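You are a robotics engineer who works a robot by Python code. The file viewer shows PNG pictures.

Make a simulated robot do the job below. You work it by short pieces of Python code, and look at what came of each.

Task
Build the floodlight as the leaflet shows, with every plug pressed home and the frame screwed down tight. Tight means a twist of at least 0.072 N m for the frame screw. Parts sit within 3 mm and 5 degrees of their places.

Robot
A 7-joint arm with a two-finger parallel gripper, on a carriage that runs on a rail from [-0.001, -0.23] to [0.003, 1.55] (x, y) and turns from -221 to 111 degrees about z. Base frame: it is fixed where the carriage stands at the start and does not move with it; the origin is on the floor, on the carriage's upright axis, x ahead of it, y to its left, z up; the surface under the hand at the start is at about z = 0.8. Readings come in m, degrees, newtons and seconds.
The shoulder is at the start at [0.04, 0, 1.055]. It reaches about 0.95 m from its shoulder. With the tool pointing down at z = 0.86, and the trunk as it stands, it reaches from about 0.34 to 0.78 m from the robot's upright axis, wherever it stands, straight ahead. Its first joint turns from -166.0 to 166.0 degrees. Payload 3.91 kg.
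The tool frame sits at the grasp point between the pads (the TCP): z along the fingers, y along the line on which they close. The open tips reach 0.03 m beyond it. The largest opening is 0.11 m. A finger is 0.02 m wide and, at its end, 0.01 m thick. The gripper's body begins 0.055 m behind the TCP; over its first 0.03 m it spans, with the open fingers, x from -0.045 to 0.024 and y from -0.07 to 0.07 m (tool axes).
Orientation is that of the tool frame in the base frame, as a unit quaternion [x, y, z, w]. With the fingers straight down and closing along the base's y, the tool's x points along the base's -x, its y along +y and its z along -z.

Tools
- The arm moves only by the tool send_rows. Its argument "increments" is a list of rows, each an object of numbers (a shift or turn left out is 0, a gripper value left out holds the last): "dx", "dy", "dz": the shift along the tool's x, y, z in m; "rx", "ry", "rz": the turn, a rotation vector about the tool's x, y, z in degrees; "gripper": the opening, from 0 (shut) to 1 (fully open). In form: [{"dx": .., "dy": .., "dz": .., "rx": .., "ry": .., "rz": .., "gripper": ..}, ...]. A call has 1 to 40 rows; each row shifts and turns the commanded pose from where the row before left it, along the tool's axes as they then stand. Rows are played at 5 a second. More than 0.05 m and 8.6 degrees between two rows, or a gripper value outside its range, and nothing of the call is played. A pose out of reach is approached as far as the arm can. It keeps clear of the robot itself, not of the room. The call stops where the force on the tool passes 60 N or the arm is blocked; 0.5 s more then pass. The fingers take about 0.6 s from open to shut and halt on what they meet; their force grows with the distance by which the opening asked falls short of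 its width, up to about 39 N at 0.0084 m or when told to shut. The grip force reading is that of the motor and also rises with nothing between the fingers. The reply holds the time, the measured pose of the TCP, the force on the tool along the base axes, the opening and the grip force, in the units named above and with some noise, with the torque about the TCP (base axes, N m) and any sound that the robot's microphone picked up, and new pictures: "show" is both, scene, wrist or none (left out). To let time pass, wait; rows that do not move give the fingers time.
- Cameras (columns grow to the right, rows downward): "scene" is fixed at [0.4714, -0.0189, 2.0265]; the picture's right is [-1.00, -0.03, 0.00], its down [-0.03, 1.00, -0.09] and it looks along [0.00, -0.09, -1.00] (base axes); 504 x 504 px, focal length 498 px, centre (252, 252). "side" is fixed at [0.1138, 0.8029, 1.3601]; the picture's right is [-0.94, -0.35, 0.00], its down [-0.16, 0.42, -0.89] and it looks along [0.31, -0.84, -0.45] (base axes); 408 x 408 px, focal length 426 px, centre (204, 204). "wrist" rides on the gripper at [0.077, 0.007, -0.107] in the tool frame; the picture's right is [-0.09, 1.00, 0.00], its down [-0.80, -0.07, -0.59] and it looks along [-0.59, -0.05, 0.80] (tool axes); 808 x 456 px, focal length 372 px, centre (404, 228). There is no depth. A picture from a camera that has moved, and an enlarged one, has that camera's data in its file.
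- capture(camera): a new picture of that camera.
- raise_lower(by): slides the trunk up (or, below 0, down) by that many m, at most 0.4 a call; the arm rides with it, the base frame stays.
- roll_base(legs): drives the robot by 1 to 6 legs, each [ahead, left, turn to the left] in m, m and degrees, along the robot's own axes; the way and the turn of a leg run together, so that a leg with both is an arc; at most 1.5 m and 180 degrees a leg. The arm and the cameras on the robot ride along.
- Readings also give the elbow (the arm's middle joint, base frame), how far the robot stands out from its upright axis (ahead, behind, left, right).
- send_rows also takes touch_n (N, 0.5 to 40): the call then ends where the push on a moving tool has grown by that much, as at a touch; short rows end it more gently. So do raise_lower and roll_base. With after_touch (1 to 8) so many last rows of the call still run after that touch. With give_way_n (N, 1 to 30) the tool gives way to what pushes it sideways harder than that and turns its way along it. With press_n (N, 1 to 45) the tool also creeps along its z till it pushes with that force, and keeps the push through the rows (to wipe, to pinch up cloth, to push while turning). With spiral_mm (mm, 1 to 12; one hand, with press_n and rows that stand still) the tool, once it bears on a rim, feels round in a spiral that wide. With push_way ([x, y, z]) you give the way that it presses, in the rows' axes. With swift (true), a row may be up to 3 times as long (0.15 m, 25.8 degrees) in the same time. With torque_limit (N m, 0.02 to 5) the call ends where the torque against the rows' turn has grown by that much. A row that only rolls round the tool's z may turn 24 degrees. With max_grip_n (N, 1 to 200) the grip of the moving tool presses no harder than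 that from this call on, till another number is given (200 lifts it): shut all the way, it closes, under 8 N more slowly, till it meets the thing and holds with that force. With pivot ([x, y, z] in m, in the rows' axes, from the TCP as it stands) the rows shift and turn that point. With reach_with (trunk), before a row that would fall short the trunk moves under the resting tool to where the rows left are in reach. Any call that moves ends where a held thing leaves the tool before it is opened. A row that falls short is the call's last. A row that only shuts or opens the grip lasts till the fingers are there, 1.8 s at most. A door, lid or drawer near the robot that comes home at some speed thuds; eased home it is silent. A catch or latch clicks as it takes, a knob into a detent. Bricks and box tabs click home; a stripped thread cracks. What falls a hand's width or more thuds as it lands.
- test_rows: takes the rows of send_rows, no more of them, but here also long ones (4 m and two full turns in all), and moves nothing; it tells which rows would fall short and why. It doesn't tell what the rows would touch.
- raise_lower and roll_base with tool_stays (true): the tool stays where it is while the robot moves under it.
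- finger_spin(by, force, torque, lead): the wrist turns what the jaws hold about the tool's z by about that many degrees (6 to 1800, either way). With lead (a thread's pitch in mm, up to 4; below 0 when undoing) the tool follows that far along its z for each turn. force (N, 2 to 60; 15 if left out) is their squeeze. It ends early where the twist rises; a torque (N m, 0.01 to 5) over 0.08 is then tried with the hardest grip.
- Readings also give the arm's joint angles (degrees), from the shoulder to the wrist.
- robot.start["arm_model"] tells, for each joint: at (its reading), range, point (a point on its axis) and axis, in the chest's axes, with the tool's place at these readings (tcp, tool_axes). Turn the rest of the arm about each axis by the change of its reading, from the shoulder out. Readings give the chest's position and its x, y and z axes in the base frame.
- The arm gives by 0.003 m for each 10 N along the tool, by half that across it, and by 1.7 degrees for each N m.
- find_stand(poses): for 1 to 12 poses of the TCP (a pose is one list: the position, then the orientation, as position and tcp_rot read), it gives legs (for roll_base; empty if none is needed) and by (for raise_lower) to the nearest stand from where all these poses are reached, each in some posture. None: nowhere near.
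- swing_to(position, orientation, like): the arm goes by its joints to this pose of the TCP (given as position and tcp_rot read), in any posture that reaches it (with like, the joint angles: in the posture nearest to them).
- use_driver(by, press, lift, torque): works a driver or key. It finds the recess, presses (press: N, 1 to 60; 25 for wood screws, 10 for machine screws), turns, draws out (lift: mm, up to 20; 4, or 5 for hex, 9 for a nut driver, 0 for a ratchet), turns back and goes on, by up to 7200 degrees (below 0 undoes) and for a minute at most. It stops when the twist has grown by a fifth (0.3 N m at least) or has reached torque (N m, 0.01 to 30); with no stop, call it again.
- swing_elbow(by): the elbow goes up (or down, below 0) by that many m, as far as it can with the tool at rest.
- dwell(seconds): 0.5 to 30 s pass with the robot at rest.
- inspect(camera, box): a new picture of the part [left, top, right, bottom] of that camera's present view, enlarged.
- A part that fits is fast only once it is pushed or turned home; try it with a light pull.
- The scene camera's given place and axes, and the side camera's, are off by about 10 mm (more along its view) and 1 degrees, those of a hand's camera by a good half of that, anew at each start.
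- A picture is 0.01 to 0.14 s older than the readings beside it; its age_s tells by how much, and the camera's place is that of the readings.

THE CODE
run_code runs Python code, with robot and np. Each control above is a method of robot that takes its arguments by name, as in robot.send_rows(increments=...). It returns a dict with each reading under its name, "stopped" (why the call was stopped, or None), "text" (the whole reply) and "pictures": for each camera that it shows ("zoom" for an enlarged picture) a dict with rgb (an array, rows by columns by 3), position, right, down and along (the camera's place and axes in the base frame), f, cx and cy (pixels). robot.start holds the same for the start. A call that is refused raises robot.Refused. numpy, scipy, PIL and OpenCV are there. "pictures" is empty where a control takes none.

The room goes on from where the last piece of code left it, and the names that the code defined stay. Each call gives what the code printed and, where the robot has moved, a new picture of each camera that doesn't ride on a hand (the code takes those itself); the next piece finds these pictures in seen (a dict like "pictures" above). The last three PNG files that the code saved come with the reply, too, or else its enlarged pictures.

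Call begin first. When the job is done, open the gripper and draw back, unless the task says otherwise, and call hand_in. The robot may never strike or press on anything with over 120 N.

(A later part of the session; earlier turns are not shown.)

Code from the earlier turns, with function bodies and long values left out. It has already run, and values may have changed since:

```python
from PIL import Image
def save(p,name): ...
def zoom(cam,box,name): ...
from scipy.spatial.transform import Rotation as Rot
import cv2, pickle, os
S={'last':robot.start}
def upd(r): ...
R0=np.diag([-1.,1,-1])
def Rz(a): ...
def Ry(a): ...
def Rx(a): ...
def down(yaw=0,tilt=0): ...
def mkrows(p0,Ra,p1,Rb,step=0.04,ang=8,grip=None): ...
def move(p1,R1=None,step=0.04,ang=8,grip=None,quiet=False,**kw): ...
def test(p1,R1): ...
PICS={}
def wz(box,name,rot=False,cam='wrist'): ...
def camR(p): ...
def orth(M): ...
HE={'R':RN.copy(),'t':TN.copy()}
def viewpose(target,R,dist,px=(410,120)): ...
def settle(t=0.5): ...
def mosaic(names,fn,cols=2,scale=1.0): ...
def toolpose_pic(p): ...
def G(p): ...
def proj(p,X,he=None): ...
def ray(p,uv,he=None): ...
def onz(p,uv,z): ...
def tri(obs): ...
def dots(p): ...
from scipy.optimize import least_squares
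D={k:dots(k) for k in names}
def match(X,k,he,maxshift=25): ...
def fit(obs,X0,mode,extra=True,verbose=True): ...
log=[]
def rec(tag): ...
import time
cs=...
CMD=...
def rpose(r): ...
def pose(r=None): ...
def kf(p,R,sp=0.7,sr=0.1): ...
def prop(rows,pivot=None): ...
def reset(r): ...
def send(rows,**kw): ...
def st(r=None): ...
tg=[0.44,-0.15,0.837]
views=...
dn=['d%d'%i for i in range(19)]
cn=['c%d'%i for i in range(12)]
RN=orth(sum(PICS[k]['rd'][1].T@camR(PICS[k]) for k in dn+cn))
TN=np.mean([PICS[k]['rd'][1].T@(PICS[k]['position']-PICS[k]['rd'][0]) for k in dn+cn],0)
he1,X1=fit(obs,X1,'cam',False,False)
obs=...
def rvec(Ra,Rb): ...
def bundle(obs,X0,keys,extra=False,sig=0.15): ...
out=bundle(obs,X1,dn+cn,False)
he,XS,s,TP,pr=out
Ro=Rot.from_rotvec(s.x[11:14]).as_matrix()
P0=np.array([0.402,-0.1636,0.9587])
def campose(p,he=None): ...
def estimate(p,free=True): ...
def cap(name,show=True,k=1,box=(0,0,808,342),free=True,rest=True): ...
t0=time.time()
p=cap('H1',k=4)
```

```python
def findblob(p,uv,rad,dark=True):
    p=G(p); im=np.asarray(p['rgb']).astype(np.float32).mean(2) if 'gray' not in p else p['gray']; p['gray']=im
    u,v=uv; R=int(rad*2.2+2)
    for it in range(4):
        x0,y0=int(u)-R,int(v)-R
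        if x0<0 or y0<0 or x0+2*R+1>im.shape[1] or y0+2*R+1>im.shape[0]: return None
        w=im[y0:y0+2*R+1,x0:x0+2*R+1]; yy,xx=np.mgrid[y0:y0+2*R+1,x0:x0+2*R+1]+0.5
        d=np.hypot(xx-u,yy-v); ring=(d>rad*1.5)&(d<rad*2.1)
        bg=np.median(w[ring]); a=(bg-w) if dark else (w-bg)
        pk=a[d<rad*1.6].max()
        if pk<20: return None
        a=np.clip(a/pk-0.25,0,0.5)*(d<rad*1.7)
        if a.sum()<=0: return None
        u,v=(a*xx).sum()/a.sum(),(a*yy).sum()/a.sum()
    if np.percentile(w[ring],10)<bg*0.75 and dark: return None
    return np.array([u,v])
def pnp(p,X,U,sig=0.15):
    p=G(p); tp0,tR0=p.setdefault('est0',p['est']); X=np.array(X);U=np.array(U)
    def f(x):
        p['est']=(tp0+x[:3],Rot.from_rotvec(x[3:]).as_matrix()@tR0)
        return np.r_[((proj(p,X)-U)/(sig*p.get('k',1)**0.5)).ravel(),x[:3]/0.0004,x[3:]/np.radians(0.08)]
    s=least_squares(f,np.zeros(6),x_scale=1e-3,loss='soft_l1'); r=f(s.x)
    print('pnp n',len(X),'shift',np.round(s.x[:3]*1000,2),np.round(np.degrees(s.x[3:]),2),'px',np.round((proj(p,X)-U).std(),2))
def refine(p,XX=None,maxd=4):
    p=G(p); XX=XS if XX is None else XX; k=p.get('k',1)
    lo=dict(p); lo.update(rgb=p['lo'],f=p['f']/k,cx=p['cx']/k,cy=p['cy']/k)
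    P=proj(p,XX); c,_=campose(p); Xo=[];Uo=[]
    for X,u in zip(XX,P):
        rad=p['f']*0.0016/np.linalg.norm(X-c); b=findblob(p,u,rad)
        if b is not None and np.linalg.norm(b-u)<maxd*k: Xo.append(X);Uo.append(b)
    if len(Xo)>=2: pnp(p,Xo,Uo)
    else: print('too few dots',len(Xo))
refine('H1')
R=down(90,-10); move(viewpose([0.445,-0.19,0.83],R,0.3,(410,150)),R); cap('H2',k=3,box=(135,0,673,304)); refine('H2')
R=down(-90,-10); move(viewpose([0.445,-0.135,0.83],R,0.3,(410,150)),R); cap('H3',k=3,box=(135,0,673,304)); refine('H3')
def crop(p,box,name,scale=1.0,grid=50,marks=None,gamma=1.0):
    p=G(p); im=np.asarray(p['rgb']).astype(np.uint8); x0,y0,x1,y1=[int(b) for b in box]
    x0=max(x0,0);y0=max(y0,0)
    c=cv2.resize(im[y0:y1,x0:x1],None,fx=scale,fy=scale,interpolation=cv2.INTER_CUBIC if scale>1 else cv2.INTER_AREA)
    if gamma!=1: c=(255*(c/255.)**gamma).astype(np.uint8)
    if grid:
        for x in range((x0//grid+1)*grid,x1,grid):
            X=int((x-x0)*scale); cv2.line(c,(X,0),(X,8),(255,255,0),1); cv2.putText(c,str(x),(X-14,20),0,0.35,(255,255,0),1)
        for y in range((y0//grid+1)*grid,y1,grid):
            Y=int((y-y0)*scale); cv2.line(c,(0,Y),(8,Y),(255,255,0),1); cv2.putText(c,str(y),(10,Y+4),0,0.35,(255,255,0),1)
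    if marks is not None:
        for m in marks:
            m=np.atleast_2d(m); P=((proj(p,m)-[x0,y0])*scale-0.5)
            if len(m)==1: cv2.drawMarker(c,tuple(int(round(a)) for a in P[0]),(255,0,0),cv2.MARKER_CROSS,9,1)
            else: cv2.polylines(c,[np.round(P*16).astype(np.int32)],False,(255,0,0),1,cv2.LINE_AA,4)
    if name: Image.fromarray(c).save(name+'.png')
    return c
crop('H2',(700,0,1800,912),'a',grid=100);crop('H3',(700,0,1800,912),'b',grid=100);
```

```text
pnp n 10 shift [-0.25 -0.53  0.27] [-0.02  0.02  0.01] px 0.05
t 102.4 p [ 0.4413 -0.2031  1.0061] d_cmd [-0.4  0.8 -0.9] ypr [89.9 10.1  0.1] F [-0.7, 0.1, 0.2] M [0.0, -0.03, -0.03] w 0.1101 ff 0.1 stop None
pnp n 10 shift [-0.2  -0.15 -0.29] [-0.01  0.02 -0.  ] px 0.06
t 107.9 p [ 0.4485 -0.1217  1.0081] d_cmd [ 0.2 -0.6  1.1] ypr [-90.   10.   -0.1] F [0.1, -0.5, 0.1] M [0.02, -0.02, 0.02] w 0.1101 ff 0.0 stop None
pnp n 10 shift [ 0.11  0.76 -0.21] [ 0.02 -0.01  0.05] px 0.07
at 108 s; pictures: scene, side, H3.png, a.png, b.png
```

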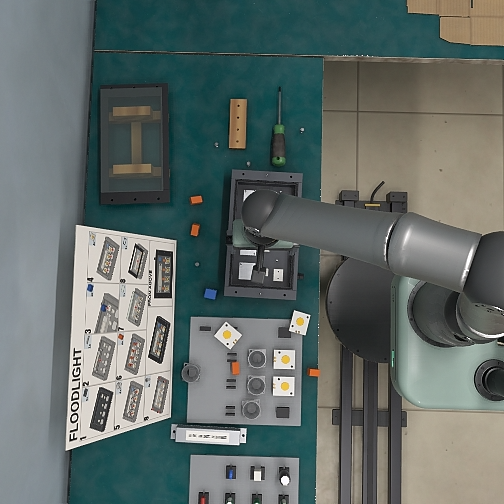

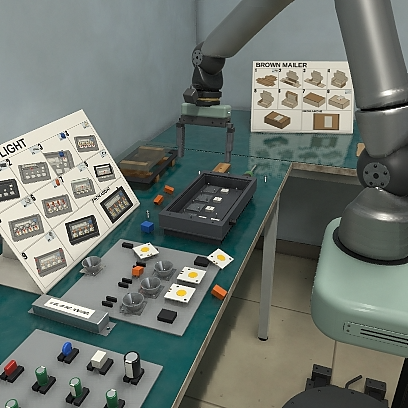

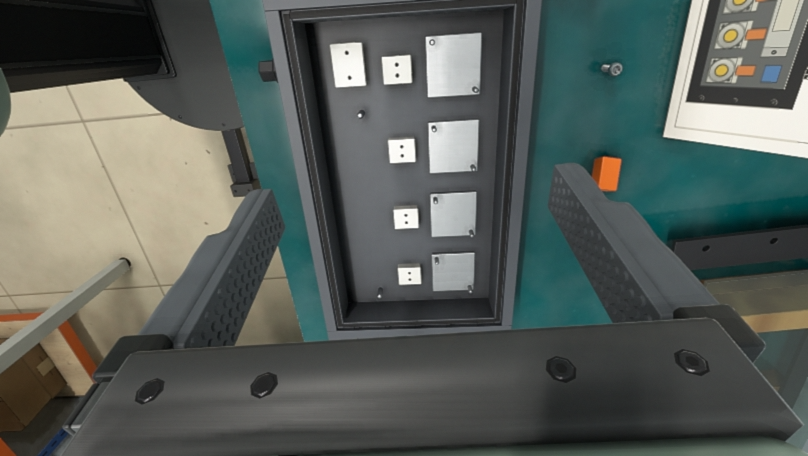

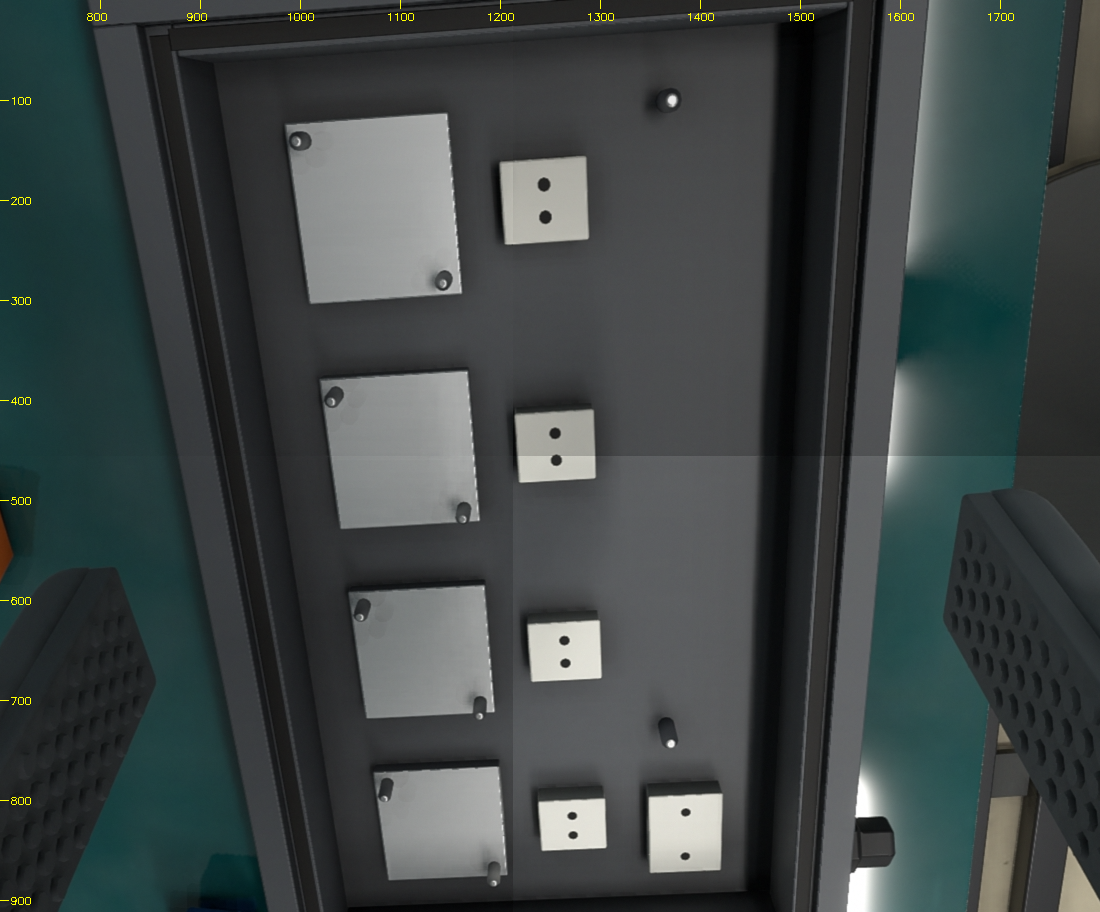

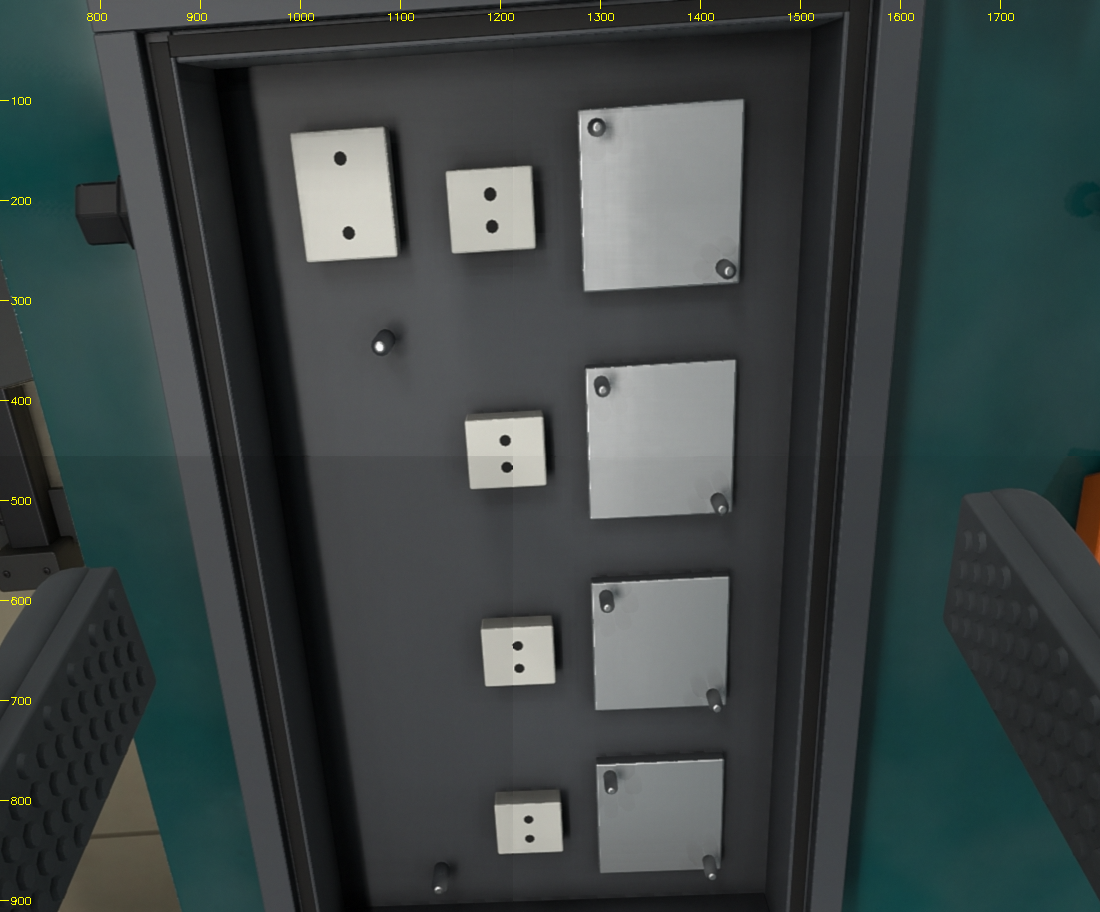

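```python
uh=XS[6:8].mean(0)-XS[0:2].mean(0); uh[2]=0; uh/=np.linalg.norm(uh); vh=np.array([uh[1],-uh[0],0])
HYAW=np.degrees(np.arctan2(vh[1],vh[0])); RH=Rz(HYAW)
OH=XS[:8].mean(0); OH[2]=0
def toH(X): return (np.array(X)-OH)@RH*1000      # (v: across, ~x ; u: along, ~y ; z) in mm
def frH(h): return np.array(h,float)/1000@RH.T+OH
print(HYAW,OH); print(toH(XS))
A=lambda u,v:('H2',(u+700,v)); B=lambda u,v:('H3',(u+700,v)); C=lambda u,v:('H1',(u/0.6+400,v/0.6))
Fs={'p0a':[A(296,141),B(711,876)],'p0b':[A(443,282),B(611,790),C(527,459)],
'p1a':[A(331,401),B(717,707),C(615,555)],'p1b':[A(463,519),B(607,607),C(715,451)],
'p2a':[A(359,617),B(721,509),C(806,545)],'p2b':[A(480,715),B(603,389),C(912,440)],
'p3a':[A(384,796),B(729,270),C(1001,538)],'p3b':[A(494,882),B(597,127)],
'dr0':[A(672,100),B(439,889),C(386,281)],'dr1':[A(671,743),B(380,346),C(956,245)],
'pad0':[A(447,113),B(600,872)],'pad0b':[A(310,303),B(724,758),C(437,569)],'pad1':[A(468,370),B(596,710),C(599,442)],'pad1b':[A(341,528),B(729,576),C(735,555)],
'floor':[A(214,62),B(766,893)],'sock':[A(586,156),B(499,853),C(433,346)],'sockb':[A(505,244),B(560,795),C(498,410)],
'bs':[A(722,869),B(291,134),C(1125,178)],'bsb':[A(648,793),B(398,257),C(1024,265)],
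'ledge':[B(174,57),C(1224,81)],'rim':[B(135,31),C(1254,47)],'rimo':[B(95,32),C(1256,11)]}
for k,o in Fs.items():
    X,res=tri(o); print(k,np.round(toH(X),1),res)
for nm,uv in (('hole0',(222,198)),('hole1',(1300,125))):
    c,d=ray(*C(*uv))
    for z in(0.855,0.86,0.865,0.87): print(nm,z,np.round(toH(onz(*C(*uv),z)),1))
```

```text
-2.060826735334845 [ 0.4384 -0.1629  0.    ]
[[ -0.0007 -90.719  835.9845]
 [ -0.0001 -83.7441 835.9587]
 [  0.0019 -32.6    835.9596]
 [ -0.0055 -25.5812 835.9775]
 [  0.0019  25.5762 835.9963]
 [  0.0033  32.5958 835.9481]
 [  0.0026  83.7385 836.012 ]
 [ -0.0034  90.7338 836.0598]
 [-34.0905  84.2193 836.0281]
 [-34.0735 100.2409 836.0714]]
p0a [  55.  -103.3  841.2] [0.26 0.26]
p0b [ 24.9 -70.8 840.3] [0.53 0.69 1.15]
p1a [ 55.2 -45.1 840.8] [0.07 0.05 0.1 ]
p1b [ 24.9 -12.8 841.1] [0.04 0.07 0.08]
p2a [ 55.   13.1 841.2] [0.47 0.14 0.33]
p2b [ 24.9  45.3 840.6] [0.03 0.19 0.19]
p3a [ 55.4  71.3 839.9] [0.03 0.03 0.05]
p3b [ 25.  103.4 840.9] [0.03 0.03]
dr0 [ -29.2 -106.4  838.8] [0.05 0.14 0.15]
dr1 [-29.3  58.4 838.9] [0.09 0.16 0.22]
pad0 [  21.4 -106.9  832.2] [0.07 0.07]
pad0b [ 55.5 -75.1 849.9] [ 5.45 16.17 20.76]
pad1 [ 21.3 -49.  832.2] [0.08 0.15 0.08]
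pad1b [ 58.9  -9.1 831.9] [0.07 0.13 0.2 ]
floor [  74.4 -120.7  827.9] [0.18 0.18]
sock [-10.  -96.1 835.2] [0.05 0.17 0.21]
sockb [  9.9 -78.5 832.1] [0.39 0.55 0.88]
bs [-45.1 106.  835.4] [0.4  0.25 0.19]
bsb [-23.2  78.3 834.2] [0.35 0.26 0.55]
ledge [-62.7 121.5 857.5] [0.04 0.04]
rim [-68.7 126.2 861.7] [0.21 0.21]
rimo [-77.  126.6 860.9] [0.14 0.14]
hole0 0.855 [ -51.8 -142.3  855. ]
hole0 0.86 [ -50.8 -139.3  860. ]
hole0 0.865 [ -49.7 -136.4  865. ]
hole0 0.87 [ -48.7 -133.4  870. ]
hole1 0.855 [-51.7 142.1 855. ]
hole1 0.86 [-50.6 139.4 860. ]
hole1 0.865 [-49.6 136.6 865. ]
hole1 0.87 [-48.5 133.9 870. ]
at 108 s; pictures: none, as the robot has not moved
```

```python
def look(name,target,yaw,tilt,dist,k=3,box=(135,0,673,304),px=(410,150),minz=0.9):
    R=down(yaw,tilt); P=viewpose(target,R,dist,px); assert P[2]>minz,P
    r=move(P,R,quiet=True); p=cap(name,k=k,box=box,show=False); print(name,np.round(P,3),r['joint angles']); return p
move([0.45,0.0,1.02],down(0,0))
look('T1',[0.45,0.15,0.81],0,-20,0.36)
crop('T1',(400,0,2020,912),'a',grid=100);
look('T2',[0.46,0.12,0.81],0,10,0.34)
crop('T2',(400,0,2020,912),'b',grid=100);
```

```text
t 111.1 p [ 0.4494 -0.0014  1.0192] d_cmd [-0.6 -1.4 -0.8] ypr [ 0.2  0.2 -0.1] F [0.1, 0.3, 0.1] M [0.03, 0.0, -0.02] w 0.1101 ff 0.0 stop None
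T1 [0.462 0.155 1.046] [4.2, 25.9, 28.9, 96.9, -4.4, 78.7, 25.8]
T2 [0.364 0.124 1.004] [6.6, -0.9, 29.5, 136.1, -5.6, 35.3, 27.1]
at 115 s; pictures: scene, side, a.png, b.png
```

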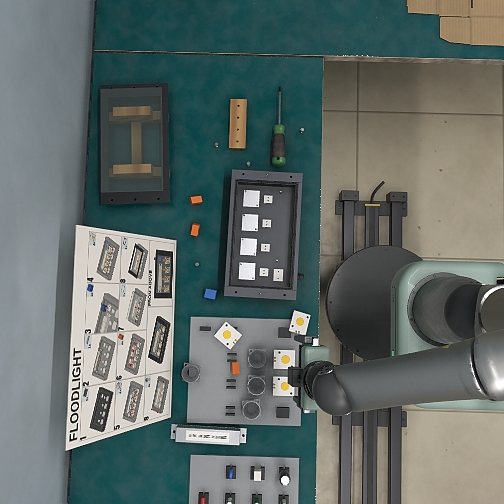

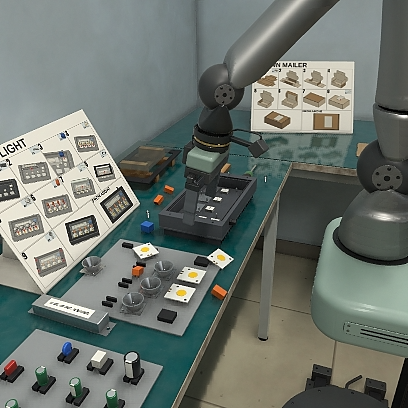

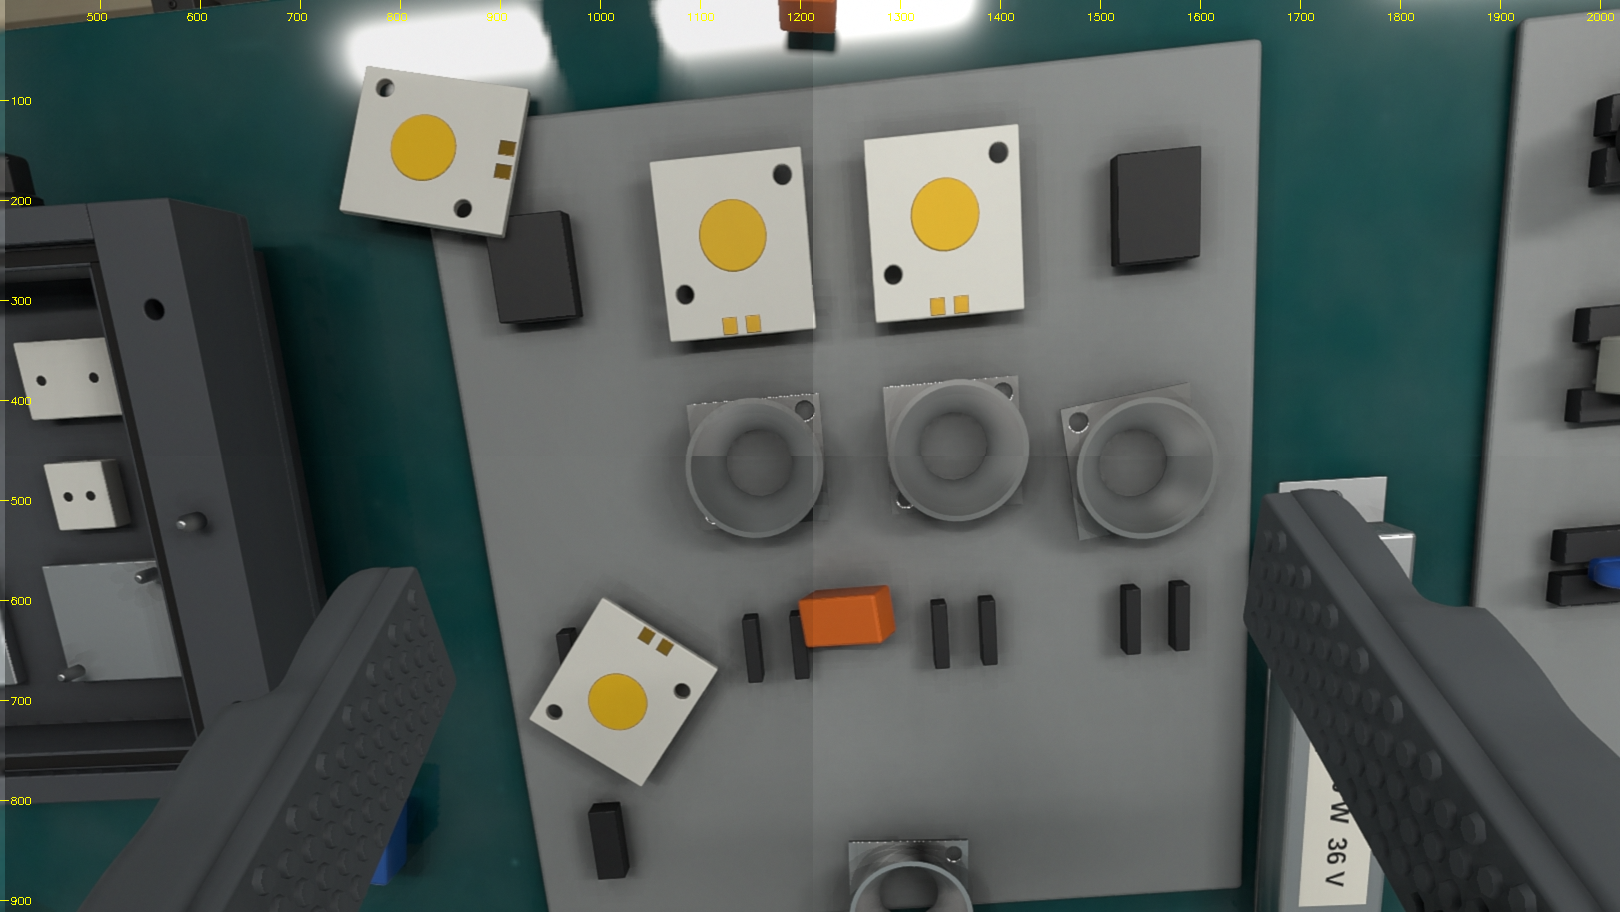

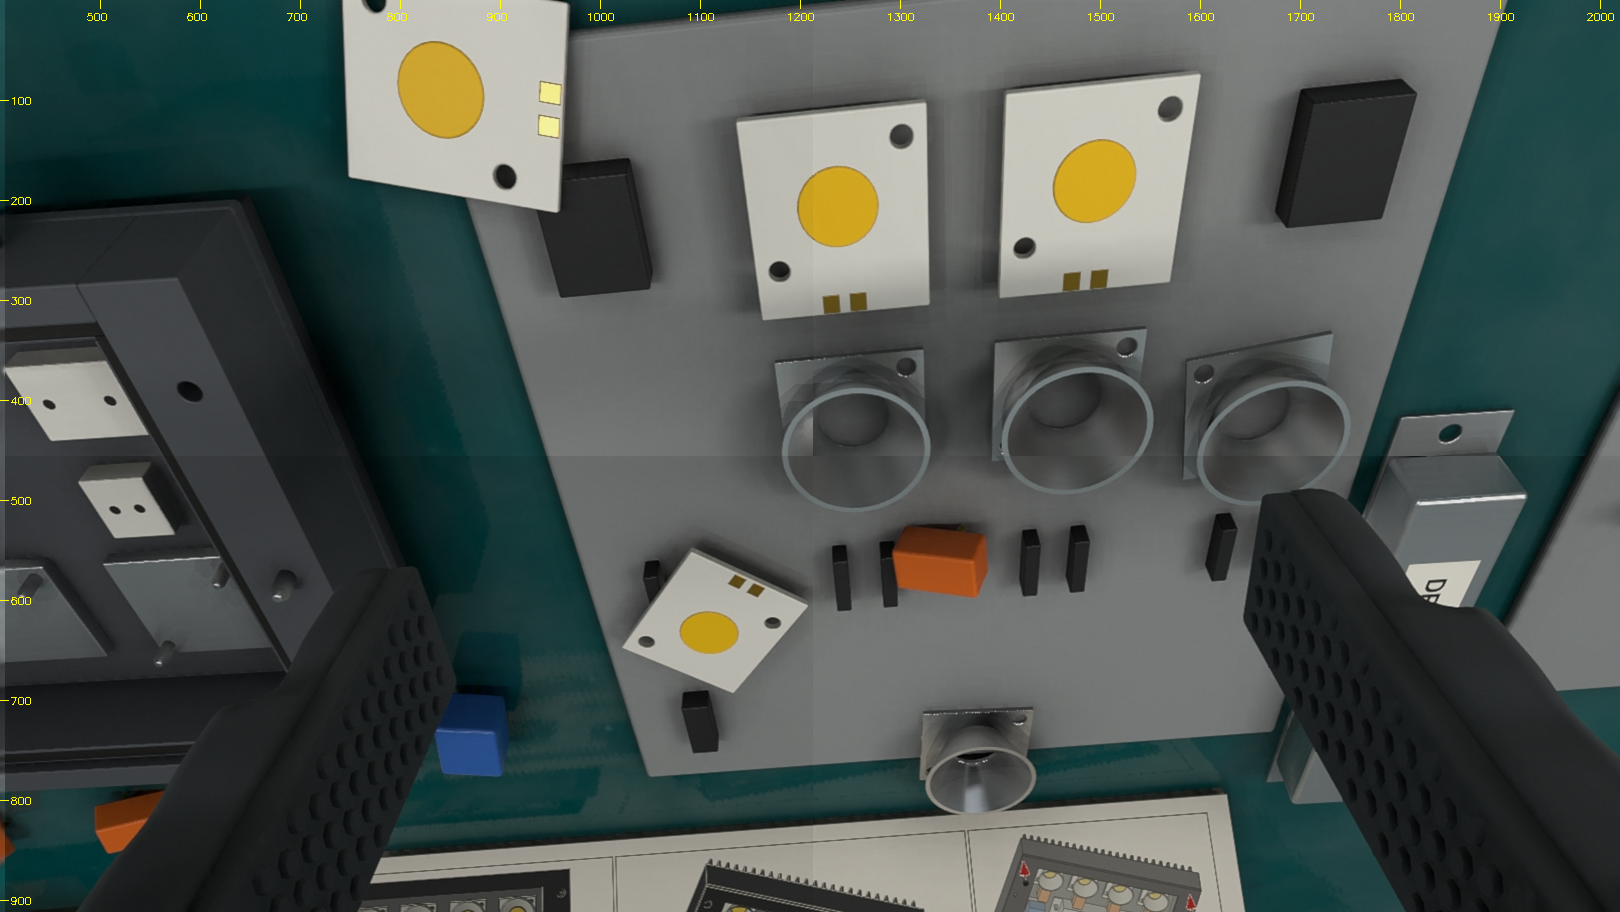

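```python
A=lambda u,v:('T1',(u+400,v)); B=lambda u,v:('T2',(u+400,v))
Fs={'L1 disc':[A(733,235),B(838,206)],'L1 h1':[A(782,174),B(901,136)],'L1 h2':[A(685,294),B(780,271)],'L1 c1':[A(650,163),B(737,122)],'L1 c2':[A(801,147),B(926,103)],'L1 c3':[A(816,328),B(929,304)],'L1 c4':[A(671,341),B(763,320)],
'L2 disc':[A(945,214),B(1094,181)],'L2 h1':[A(998,152),B(1170,108)],'L2 h2':[A(893,274),B(1024,247)],
'L0 disc':[A(424,147),B(441,89)],'L0 c3':[A(502,236),B(557,212)],'L0 c4':[A(340,209),B(349,177)],'L0 h':[A(463,208),B(505,176)],'L0 pad':[A(507,148),B(550,93)],
'L3 c1':[A(603,598),B(692,552)],'L3 c2':[A(717,669),B(807,606)],'L3 c3':[A(641,786),B(733,692)],'L3 c4':[A(529,719),B(622,648)],
'tray':[A(1241,885),B(1273,731)],'blk':[A(1201,146),B(1417,93)],
'R1 h':[A(804,410),B(906,366)],'R1 c':[A(686,405),B(775,362)],'R1 c2':[A(819,394),B(923,349)],'R1 top':[A(755,467),B(856,447)],
'R2 top':[A(958,450),B(1077,428)],'R3 top':[A(1147,468),B(1273,441)],'R3 h':[A(1079,422),B(1204,373)],'R0 c':[A(849,842),B(923,712)],'R0 c2':[A(968,840),B(1033,708)],
'dr c':[A(1279,483),B(1401,417)],'dr c2':[A(1387,477),B(1514,410)],'dr top':[A(1414,535),B(1527,495)],'rail':[A(1121,652),B(1212,580)]}
for k,o in Fs.items():
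    X,res=tri(o); print(k,np.round(X*1000,1),res)
move([0.45,0.0,1.02],down(0,0))
look('P1',[0.60,-0.15,0.81],0,-15,0.33)
crop('P1',(400,0,2020,912),'a',grid=100);
```

```text
L1 disc [384.8 127.8 816.5] [0.53 0.53]
L1 h1 [369.9 143.9 816.8] [0.49 0.49]
L1 h2 [399.8 111.7 816.7] [0.59 0.59]
L1 c1 [363.1 105.9 816.1] [0.6 0.6]
L1 c2 [363.3 149.9 816.6] [0.42 0.42]
L1 c3 [413.2 149.7 816.1] [0.41 0.41]
L1 c4 [412.8 105.7 816.6] [0.54 0.54]
L2 disc [385.1 190.1 816.8] [0.41 0.41]
L2 h1 [370.1 206.1 816.7] [0.46 0.46]
L2 h2 [400.1 173.9 816.5] [0.44 0.44]
L0 disc [351.2  38.2 809.4] [0.53 0.53]
L0 c3 [378.7  59.5 817.5] [0.47 0.47]
L0 c4 [366.4  11.5 814.9] [0.49 0.49]
L0 h [369.7  48.8 815.6] [0.59 0.59]
L0 pad [354.1  63.4 810.9] [0.56 0.56]
L3 c1 [490.2  73.  815.2] [0.58 0.58]
L3 c2 [517.2 107.1 815.3] [0.37 0.37]
L3 c3 [556.8  76.2 814.5] [0.55 0.55]
L3 c4 [529.3  41.8 815.6] [0.52 0.52]
tray [615.7 282.8 803. ] [0.19 0.19]
blk [373.8 264.2 813.7] [0.32 0.32]
R1 h [437.2 143.5 805.4] [0.57 0.57]
R1 c [432.3 106.3 804.9] [0.72 0.72]
R1 c2 [432.8 148.5 804.6] [0.5 0.5]
R1 top [452.1 127.5 821.2] [0.51 0.51]
R2 top [452.5 190.  821.3] [0.67 0.67]
R3 top [463.  246.6 821.3] [0.53 0.53]
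R3 h [448.8 229.3 805.1] [0.29 0.29]
R0 c [588.4 145.  803.1] [0.42 0.42]
R0 c2 [590.7 187.2 803.3] [0.35 0.35]
dr c [474.3 293.8 799.5] [0.35 0.35]
dr c2 [475.4 327.8 799.6] [0.24 0.24]
dr top [490.5 326.8 822. ] [0.39 0.39]
rail [522.7 240.4 813.3] [1.18 1.18]
t 115.8 p [ 0.4479 -0.0003  1.0202] d_cmd [-2.1 -0.3  0.2] ypr [ 0.3 -0.   0.5] F [0.4, -0.1, -0.6] M [0.0, -0.03, 0.0] w 0.1101 ff 0.0 stop None
P1 [ 0.596 -0.146  1.017] [22.0, 42.1, 14.7, 71.0, -12.1, 83.4, -6.6]
at 118 s; pictures: scene, side, a.png
```

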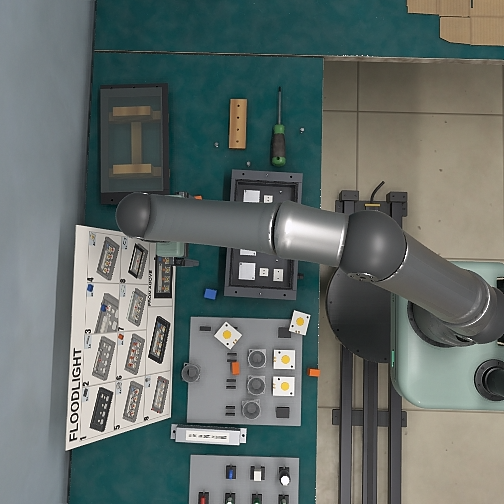

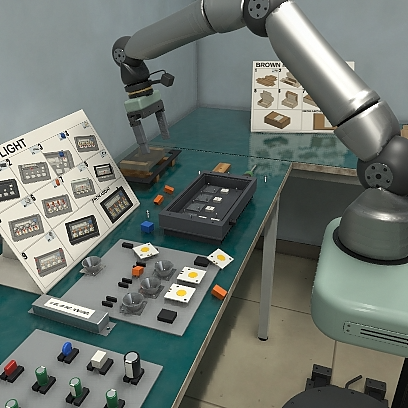

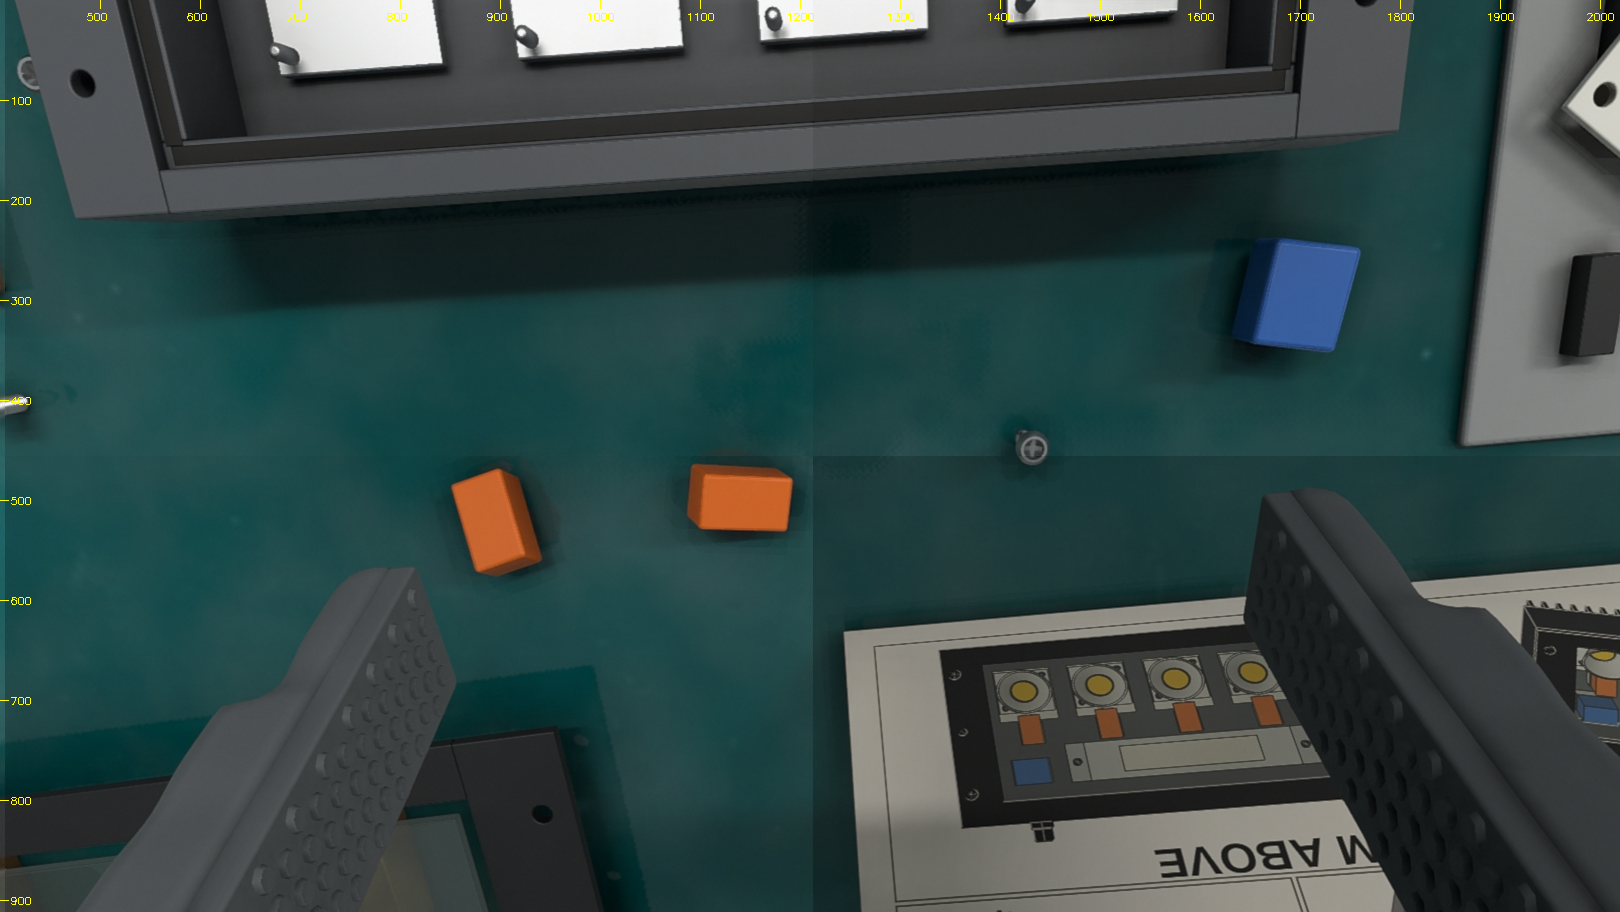

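```python
a=zoom('side',[130,175,198,243],'a.png')['rgb']
b=zoom('side',[185,245,253,313],'b.png')['rgb']
c=zoom('side',[105,235,173,303],'c.png')['rgb']
d=zoom('side',[210,145,278,213],'c.png')['rgb']
mosaic([cv2.resize(np.asarray(i).astype(np.uint8),None,fx=1.6,fy=1.6,interpolation=cv2.INTER_CUBIC) for i in (a,b,c,d)],'m.png',2)
os.remove('a.png');os.remove('b.png');os.remove('c.png')
```

```text
at 118 s; pictures: m.png
```

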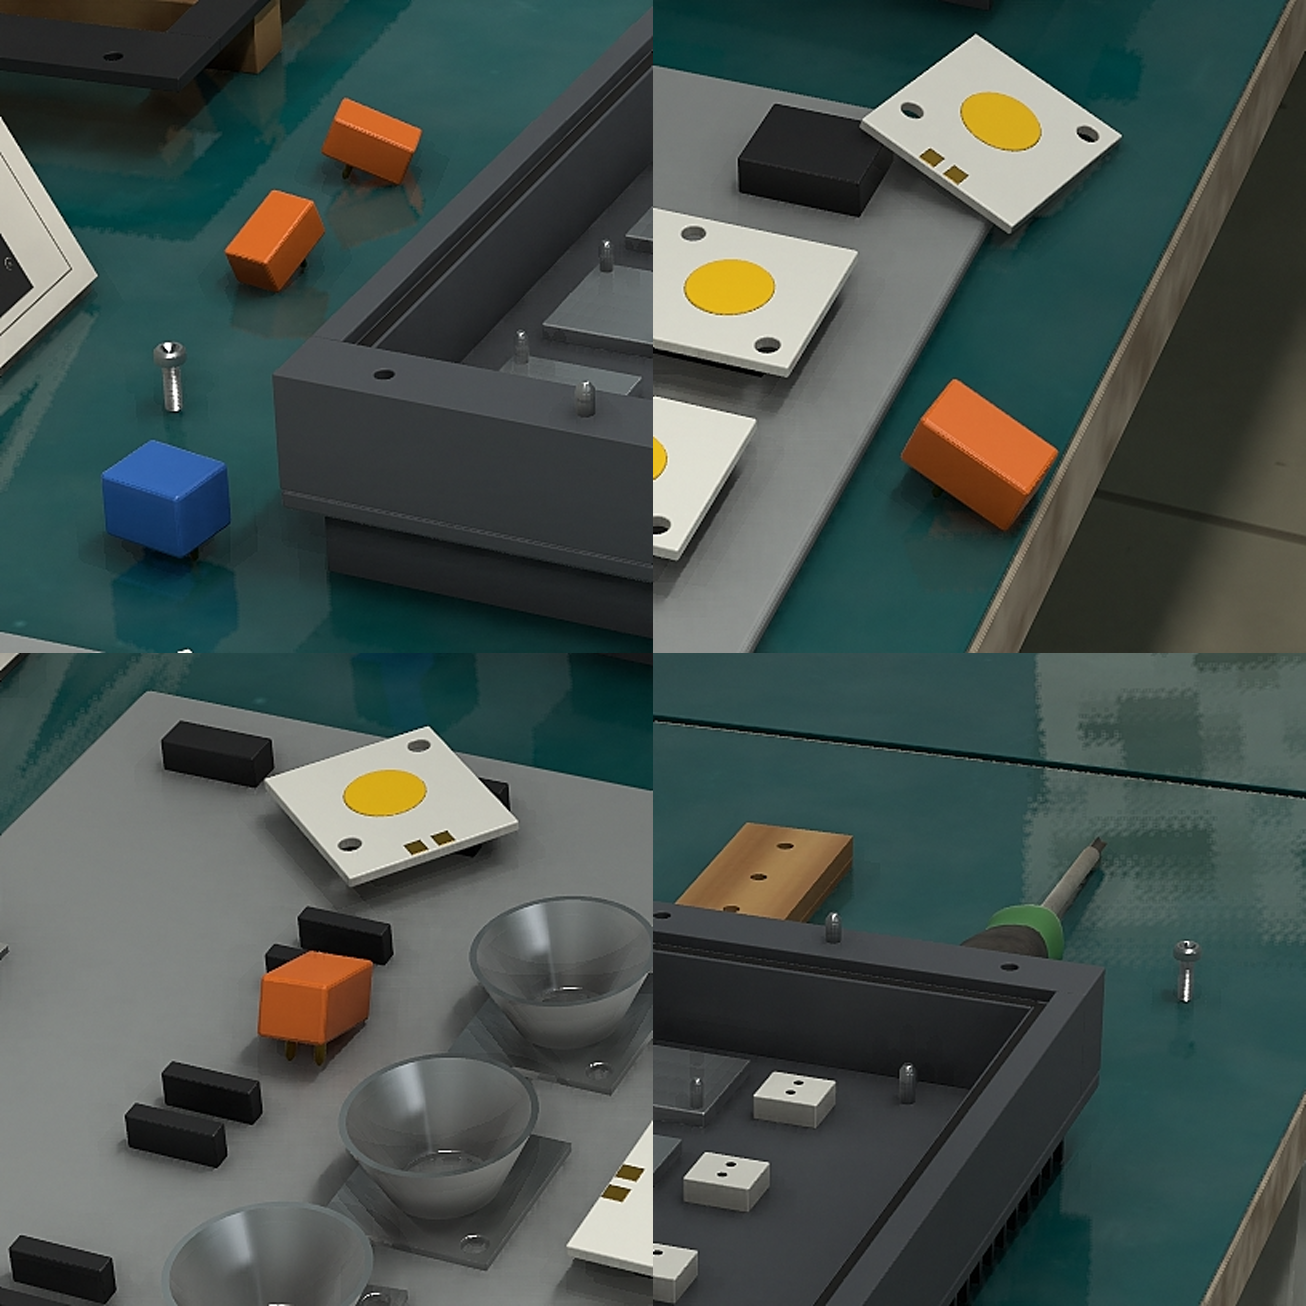

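```python
move([0.45,0.0,1.02],down(0,0))
def grip(w,n=3,**kw):
    r=send([{'gripper':float(np.clip(w/0.11,0,1))}]+[{'dx':0}]*n,**kw); return r
cap('G110',k=3,box=(135,152,673,304),show=False)
st(grip(0.05)); cap('G50',k=3,box=(135,152,673,304),show=False)
st(grip(0.0)); cap('G0',k=3,box=(135,152,673,304),show=False)
im=np.vstack([crop(n,(600,456,1900,912),None,grid=100) for n in('G110','G50','G0')]); Image.fromarray(im).save('a.png')
c,Rc=np.array([0.1138,0.8029,1.3601]),None
q=robot.capture(camera='side')['pictures']['side']; q=dict(q); q['cam']='side'; SIDE=q
u=proj(q,CMD['p'])[0]; print(u); st(grip(0.04)); zoom('side',[u[0]-45,u[1]-65,u[0]+45,u[1]+25],'b.png');
```

```text
t 119.6 p [ 0.4493 -0.0005  1.0198] d_cmd [-0.7 -0.5 -0.2] ypr [-0.2  0.   0.2] F [0.2, -0.6, 0.1] M [0.01, 0.01, -0.05] w 0.1101 ff 0.0 stop None
t 121.4 p [ 0.4498 -0.0008  1.0196] d_cmd [-0.2 -0.8 -0.4] ypr [-0.1  0.1  0.2] F [0.09, -0.13, 0.07] M [0.01, 0.01, 0.0] w 0.05 ff 0.0 stop None
t 123.3 p [ 0.4498 -0.0008  1.0196] d_cmd [-0.2 -0.8 -0.4] ypr [-0.1  0.   0.2] F [-0.18, 0.1, 0.1] M [0.0, 0.01, -0.04] w 0.0001 ff 26.6 stop None
[186.9398 164.2101]
t 125.0 p [ 0.4498 -0.0008  1.0196] d_cmd [-0.2 -0.8 -0.4] ypr [-0.1  0.   0.2] F [-0.05, -0.13, 0.1] M [0.0, 0.0, -0.02] w 0.0398 ff 0.0 stop None
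at 125 s; pictures: scene, side, a.png, b.png
```

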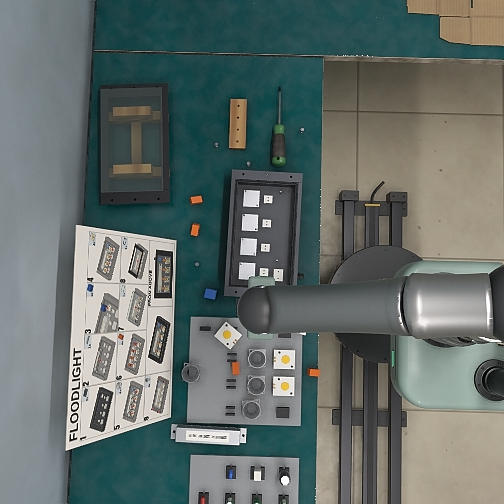

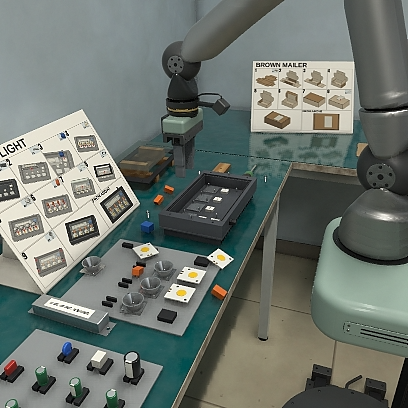

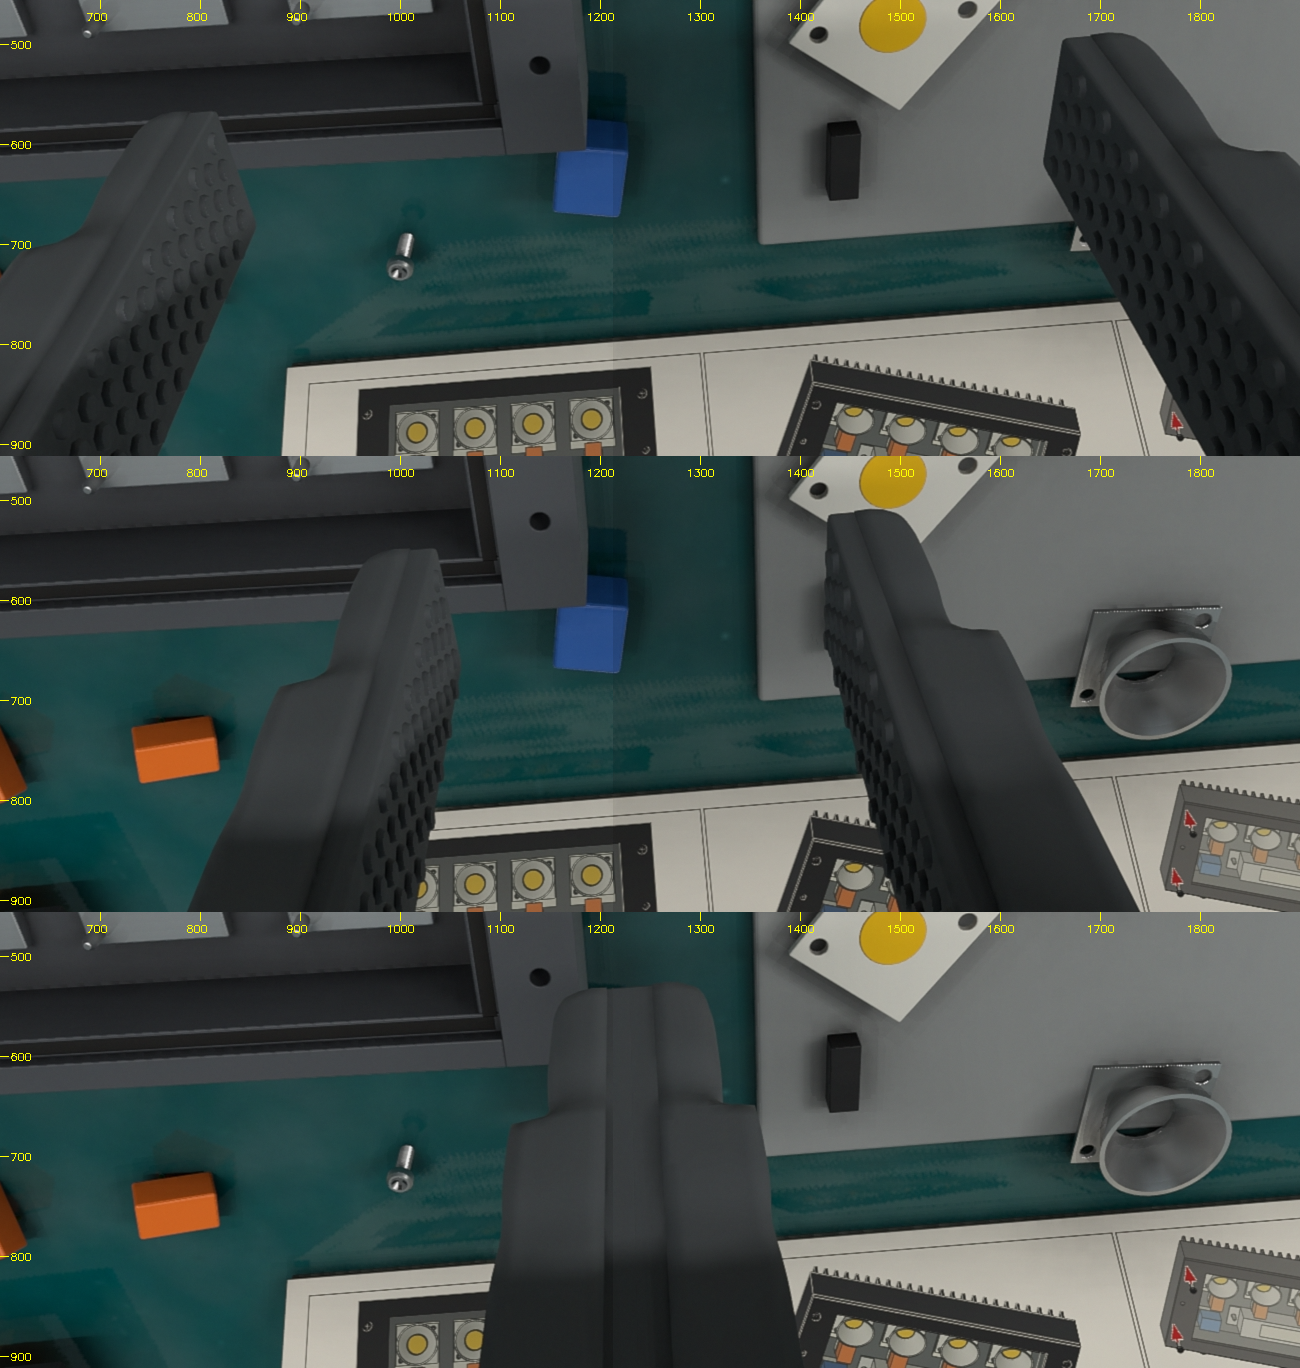

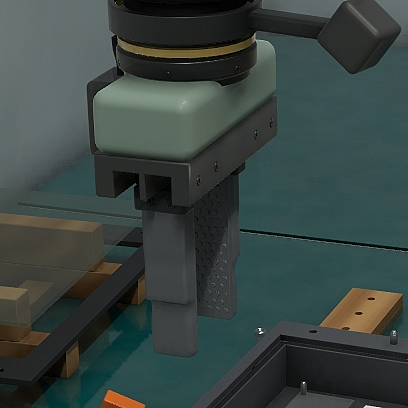

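```python
def tray_(p,uv):
    p=G(p); d=HE['R']@np.array([(uv[0]-p['cx'])/p['f'],(uv[1]-p['cy'])/p['f'],1]); return HE['t'],d
def ontool(p,uv,ax,val):
    c,d=tray_(p,uv); return (c+d*(val-c[ax])/d[ax])*1000
def toolpt(p,X): # tool mm -> world
    tp,tR=G(p)['est']; return tp+np.atleast_2d(X)/1000@tR.T
for uv,y in(((816,568),-0.055),((1662,496),0.055),((856,680),-0.055),((1644,620),0.055)): print(uv,np.round(ontool('G110',uv,1,y),1))
for uv in((1150,590),(1148,655),(1110,665),(1322,648),(1356,649),(1310,545),(1230,530),(1085,900),(1400,900)): print(uv,np.round(ontool('G0',uv,0,0.010),1))
```

```text
(816, 568) [ 10.8 -55.   27.3]
(1662, 496) [10.6 55.  27.2]
(856, 680) [ -7.7 -55.   27.2]
(1644, 620) [-7.9 55.  26.7]
(1150, 590) [10.  -9.9 16. ]
(1148, 655) [10.  -9.5  2.1]
(1110, 665) [ 10.  -13.7   0.7]
(1322, 648) [10.   9.9  0.7]
(1356, 649) [10.  13.6  0. ]
(1310, 545) [10.  10.2 23.6]
(1230, 530) [10.   0.1 29.3]
(1085, 900) [ 10.  -13.2 -34.2]
(1400, 900) [ 10.   13.6 -36.6]
at 125 s; pictures: none, as the robot has not moved
```

```python
grip(0.11)
move([0.5,-0.3,1.05],down(0,0))
look('S1',[0.70,-0.40,0.83],0,0,0.38)
look('S2',[0.72,-0.42,0.83],-60,0,0.38)
crop('S1',(400,0,2020,912),'a',grid=100);crop('S2',(400,0,2020,912),'b',grid=100);
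```

```text
t 128.5 p [ 0.5008 -0.2996  1.0504] d_cmd [0.8 0.4 0.4] ypr [-0.1  0.1  0.3] F [0.8, -0.2, -0.1] M [-0.01, 0.0, -0.01] w 0.1102 ff 0.0 stop None
S1 [ 0.622 -0.395  1.075] [36.1, 60.6, 9.1, 24.7, -7.8, 95.2, -32.2]
cmd/reading differ [-47.981  -32.641   -1.9871]
S2 [ 0.686 -0.35   1.075] [33.4, 67.5, 8.3, 10.8, -7.7, 101.9, -16.7]
at 132 s; pictures: scene, side, a.png, b.png
```

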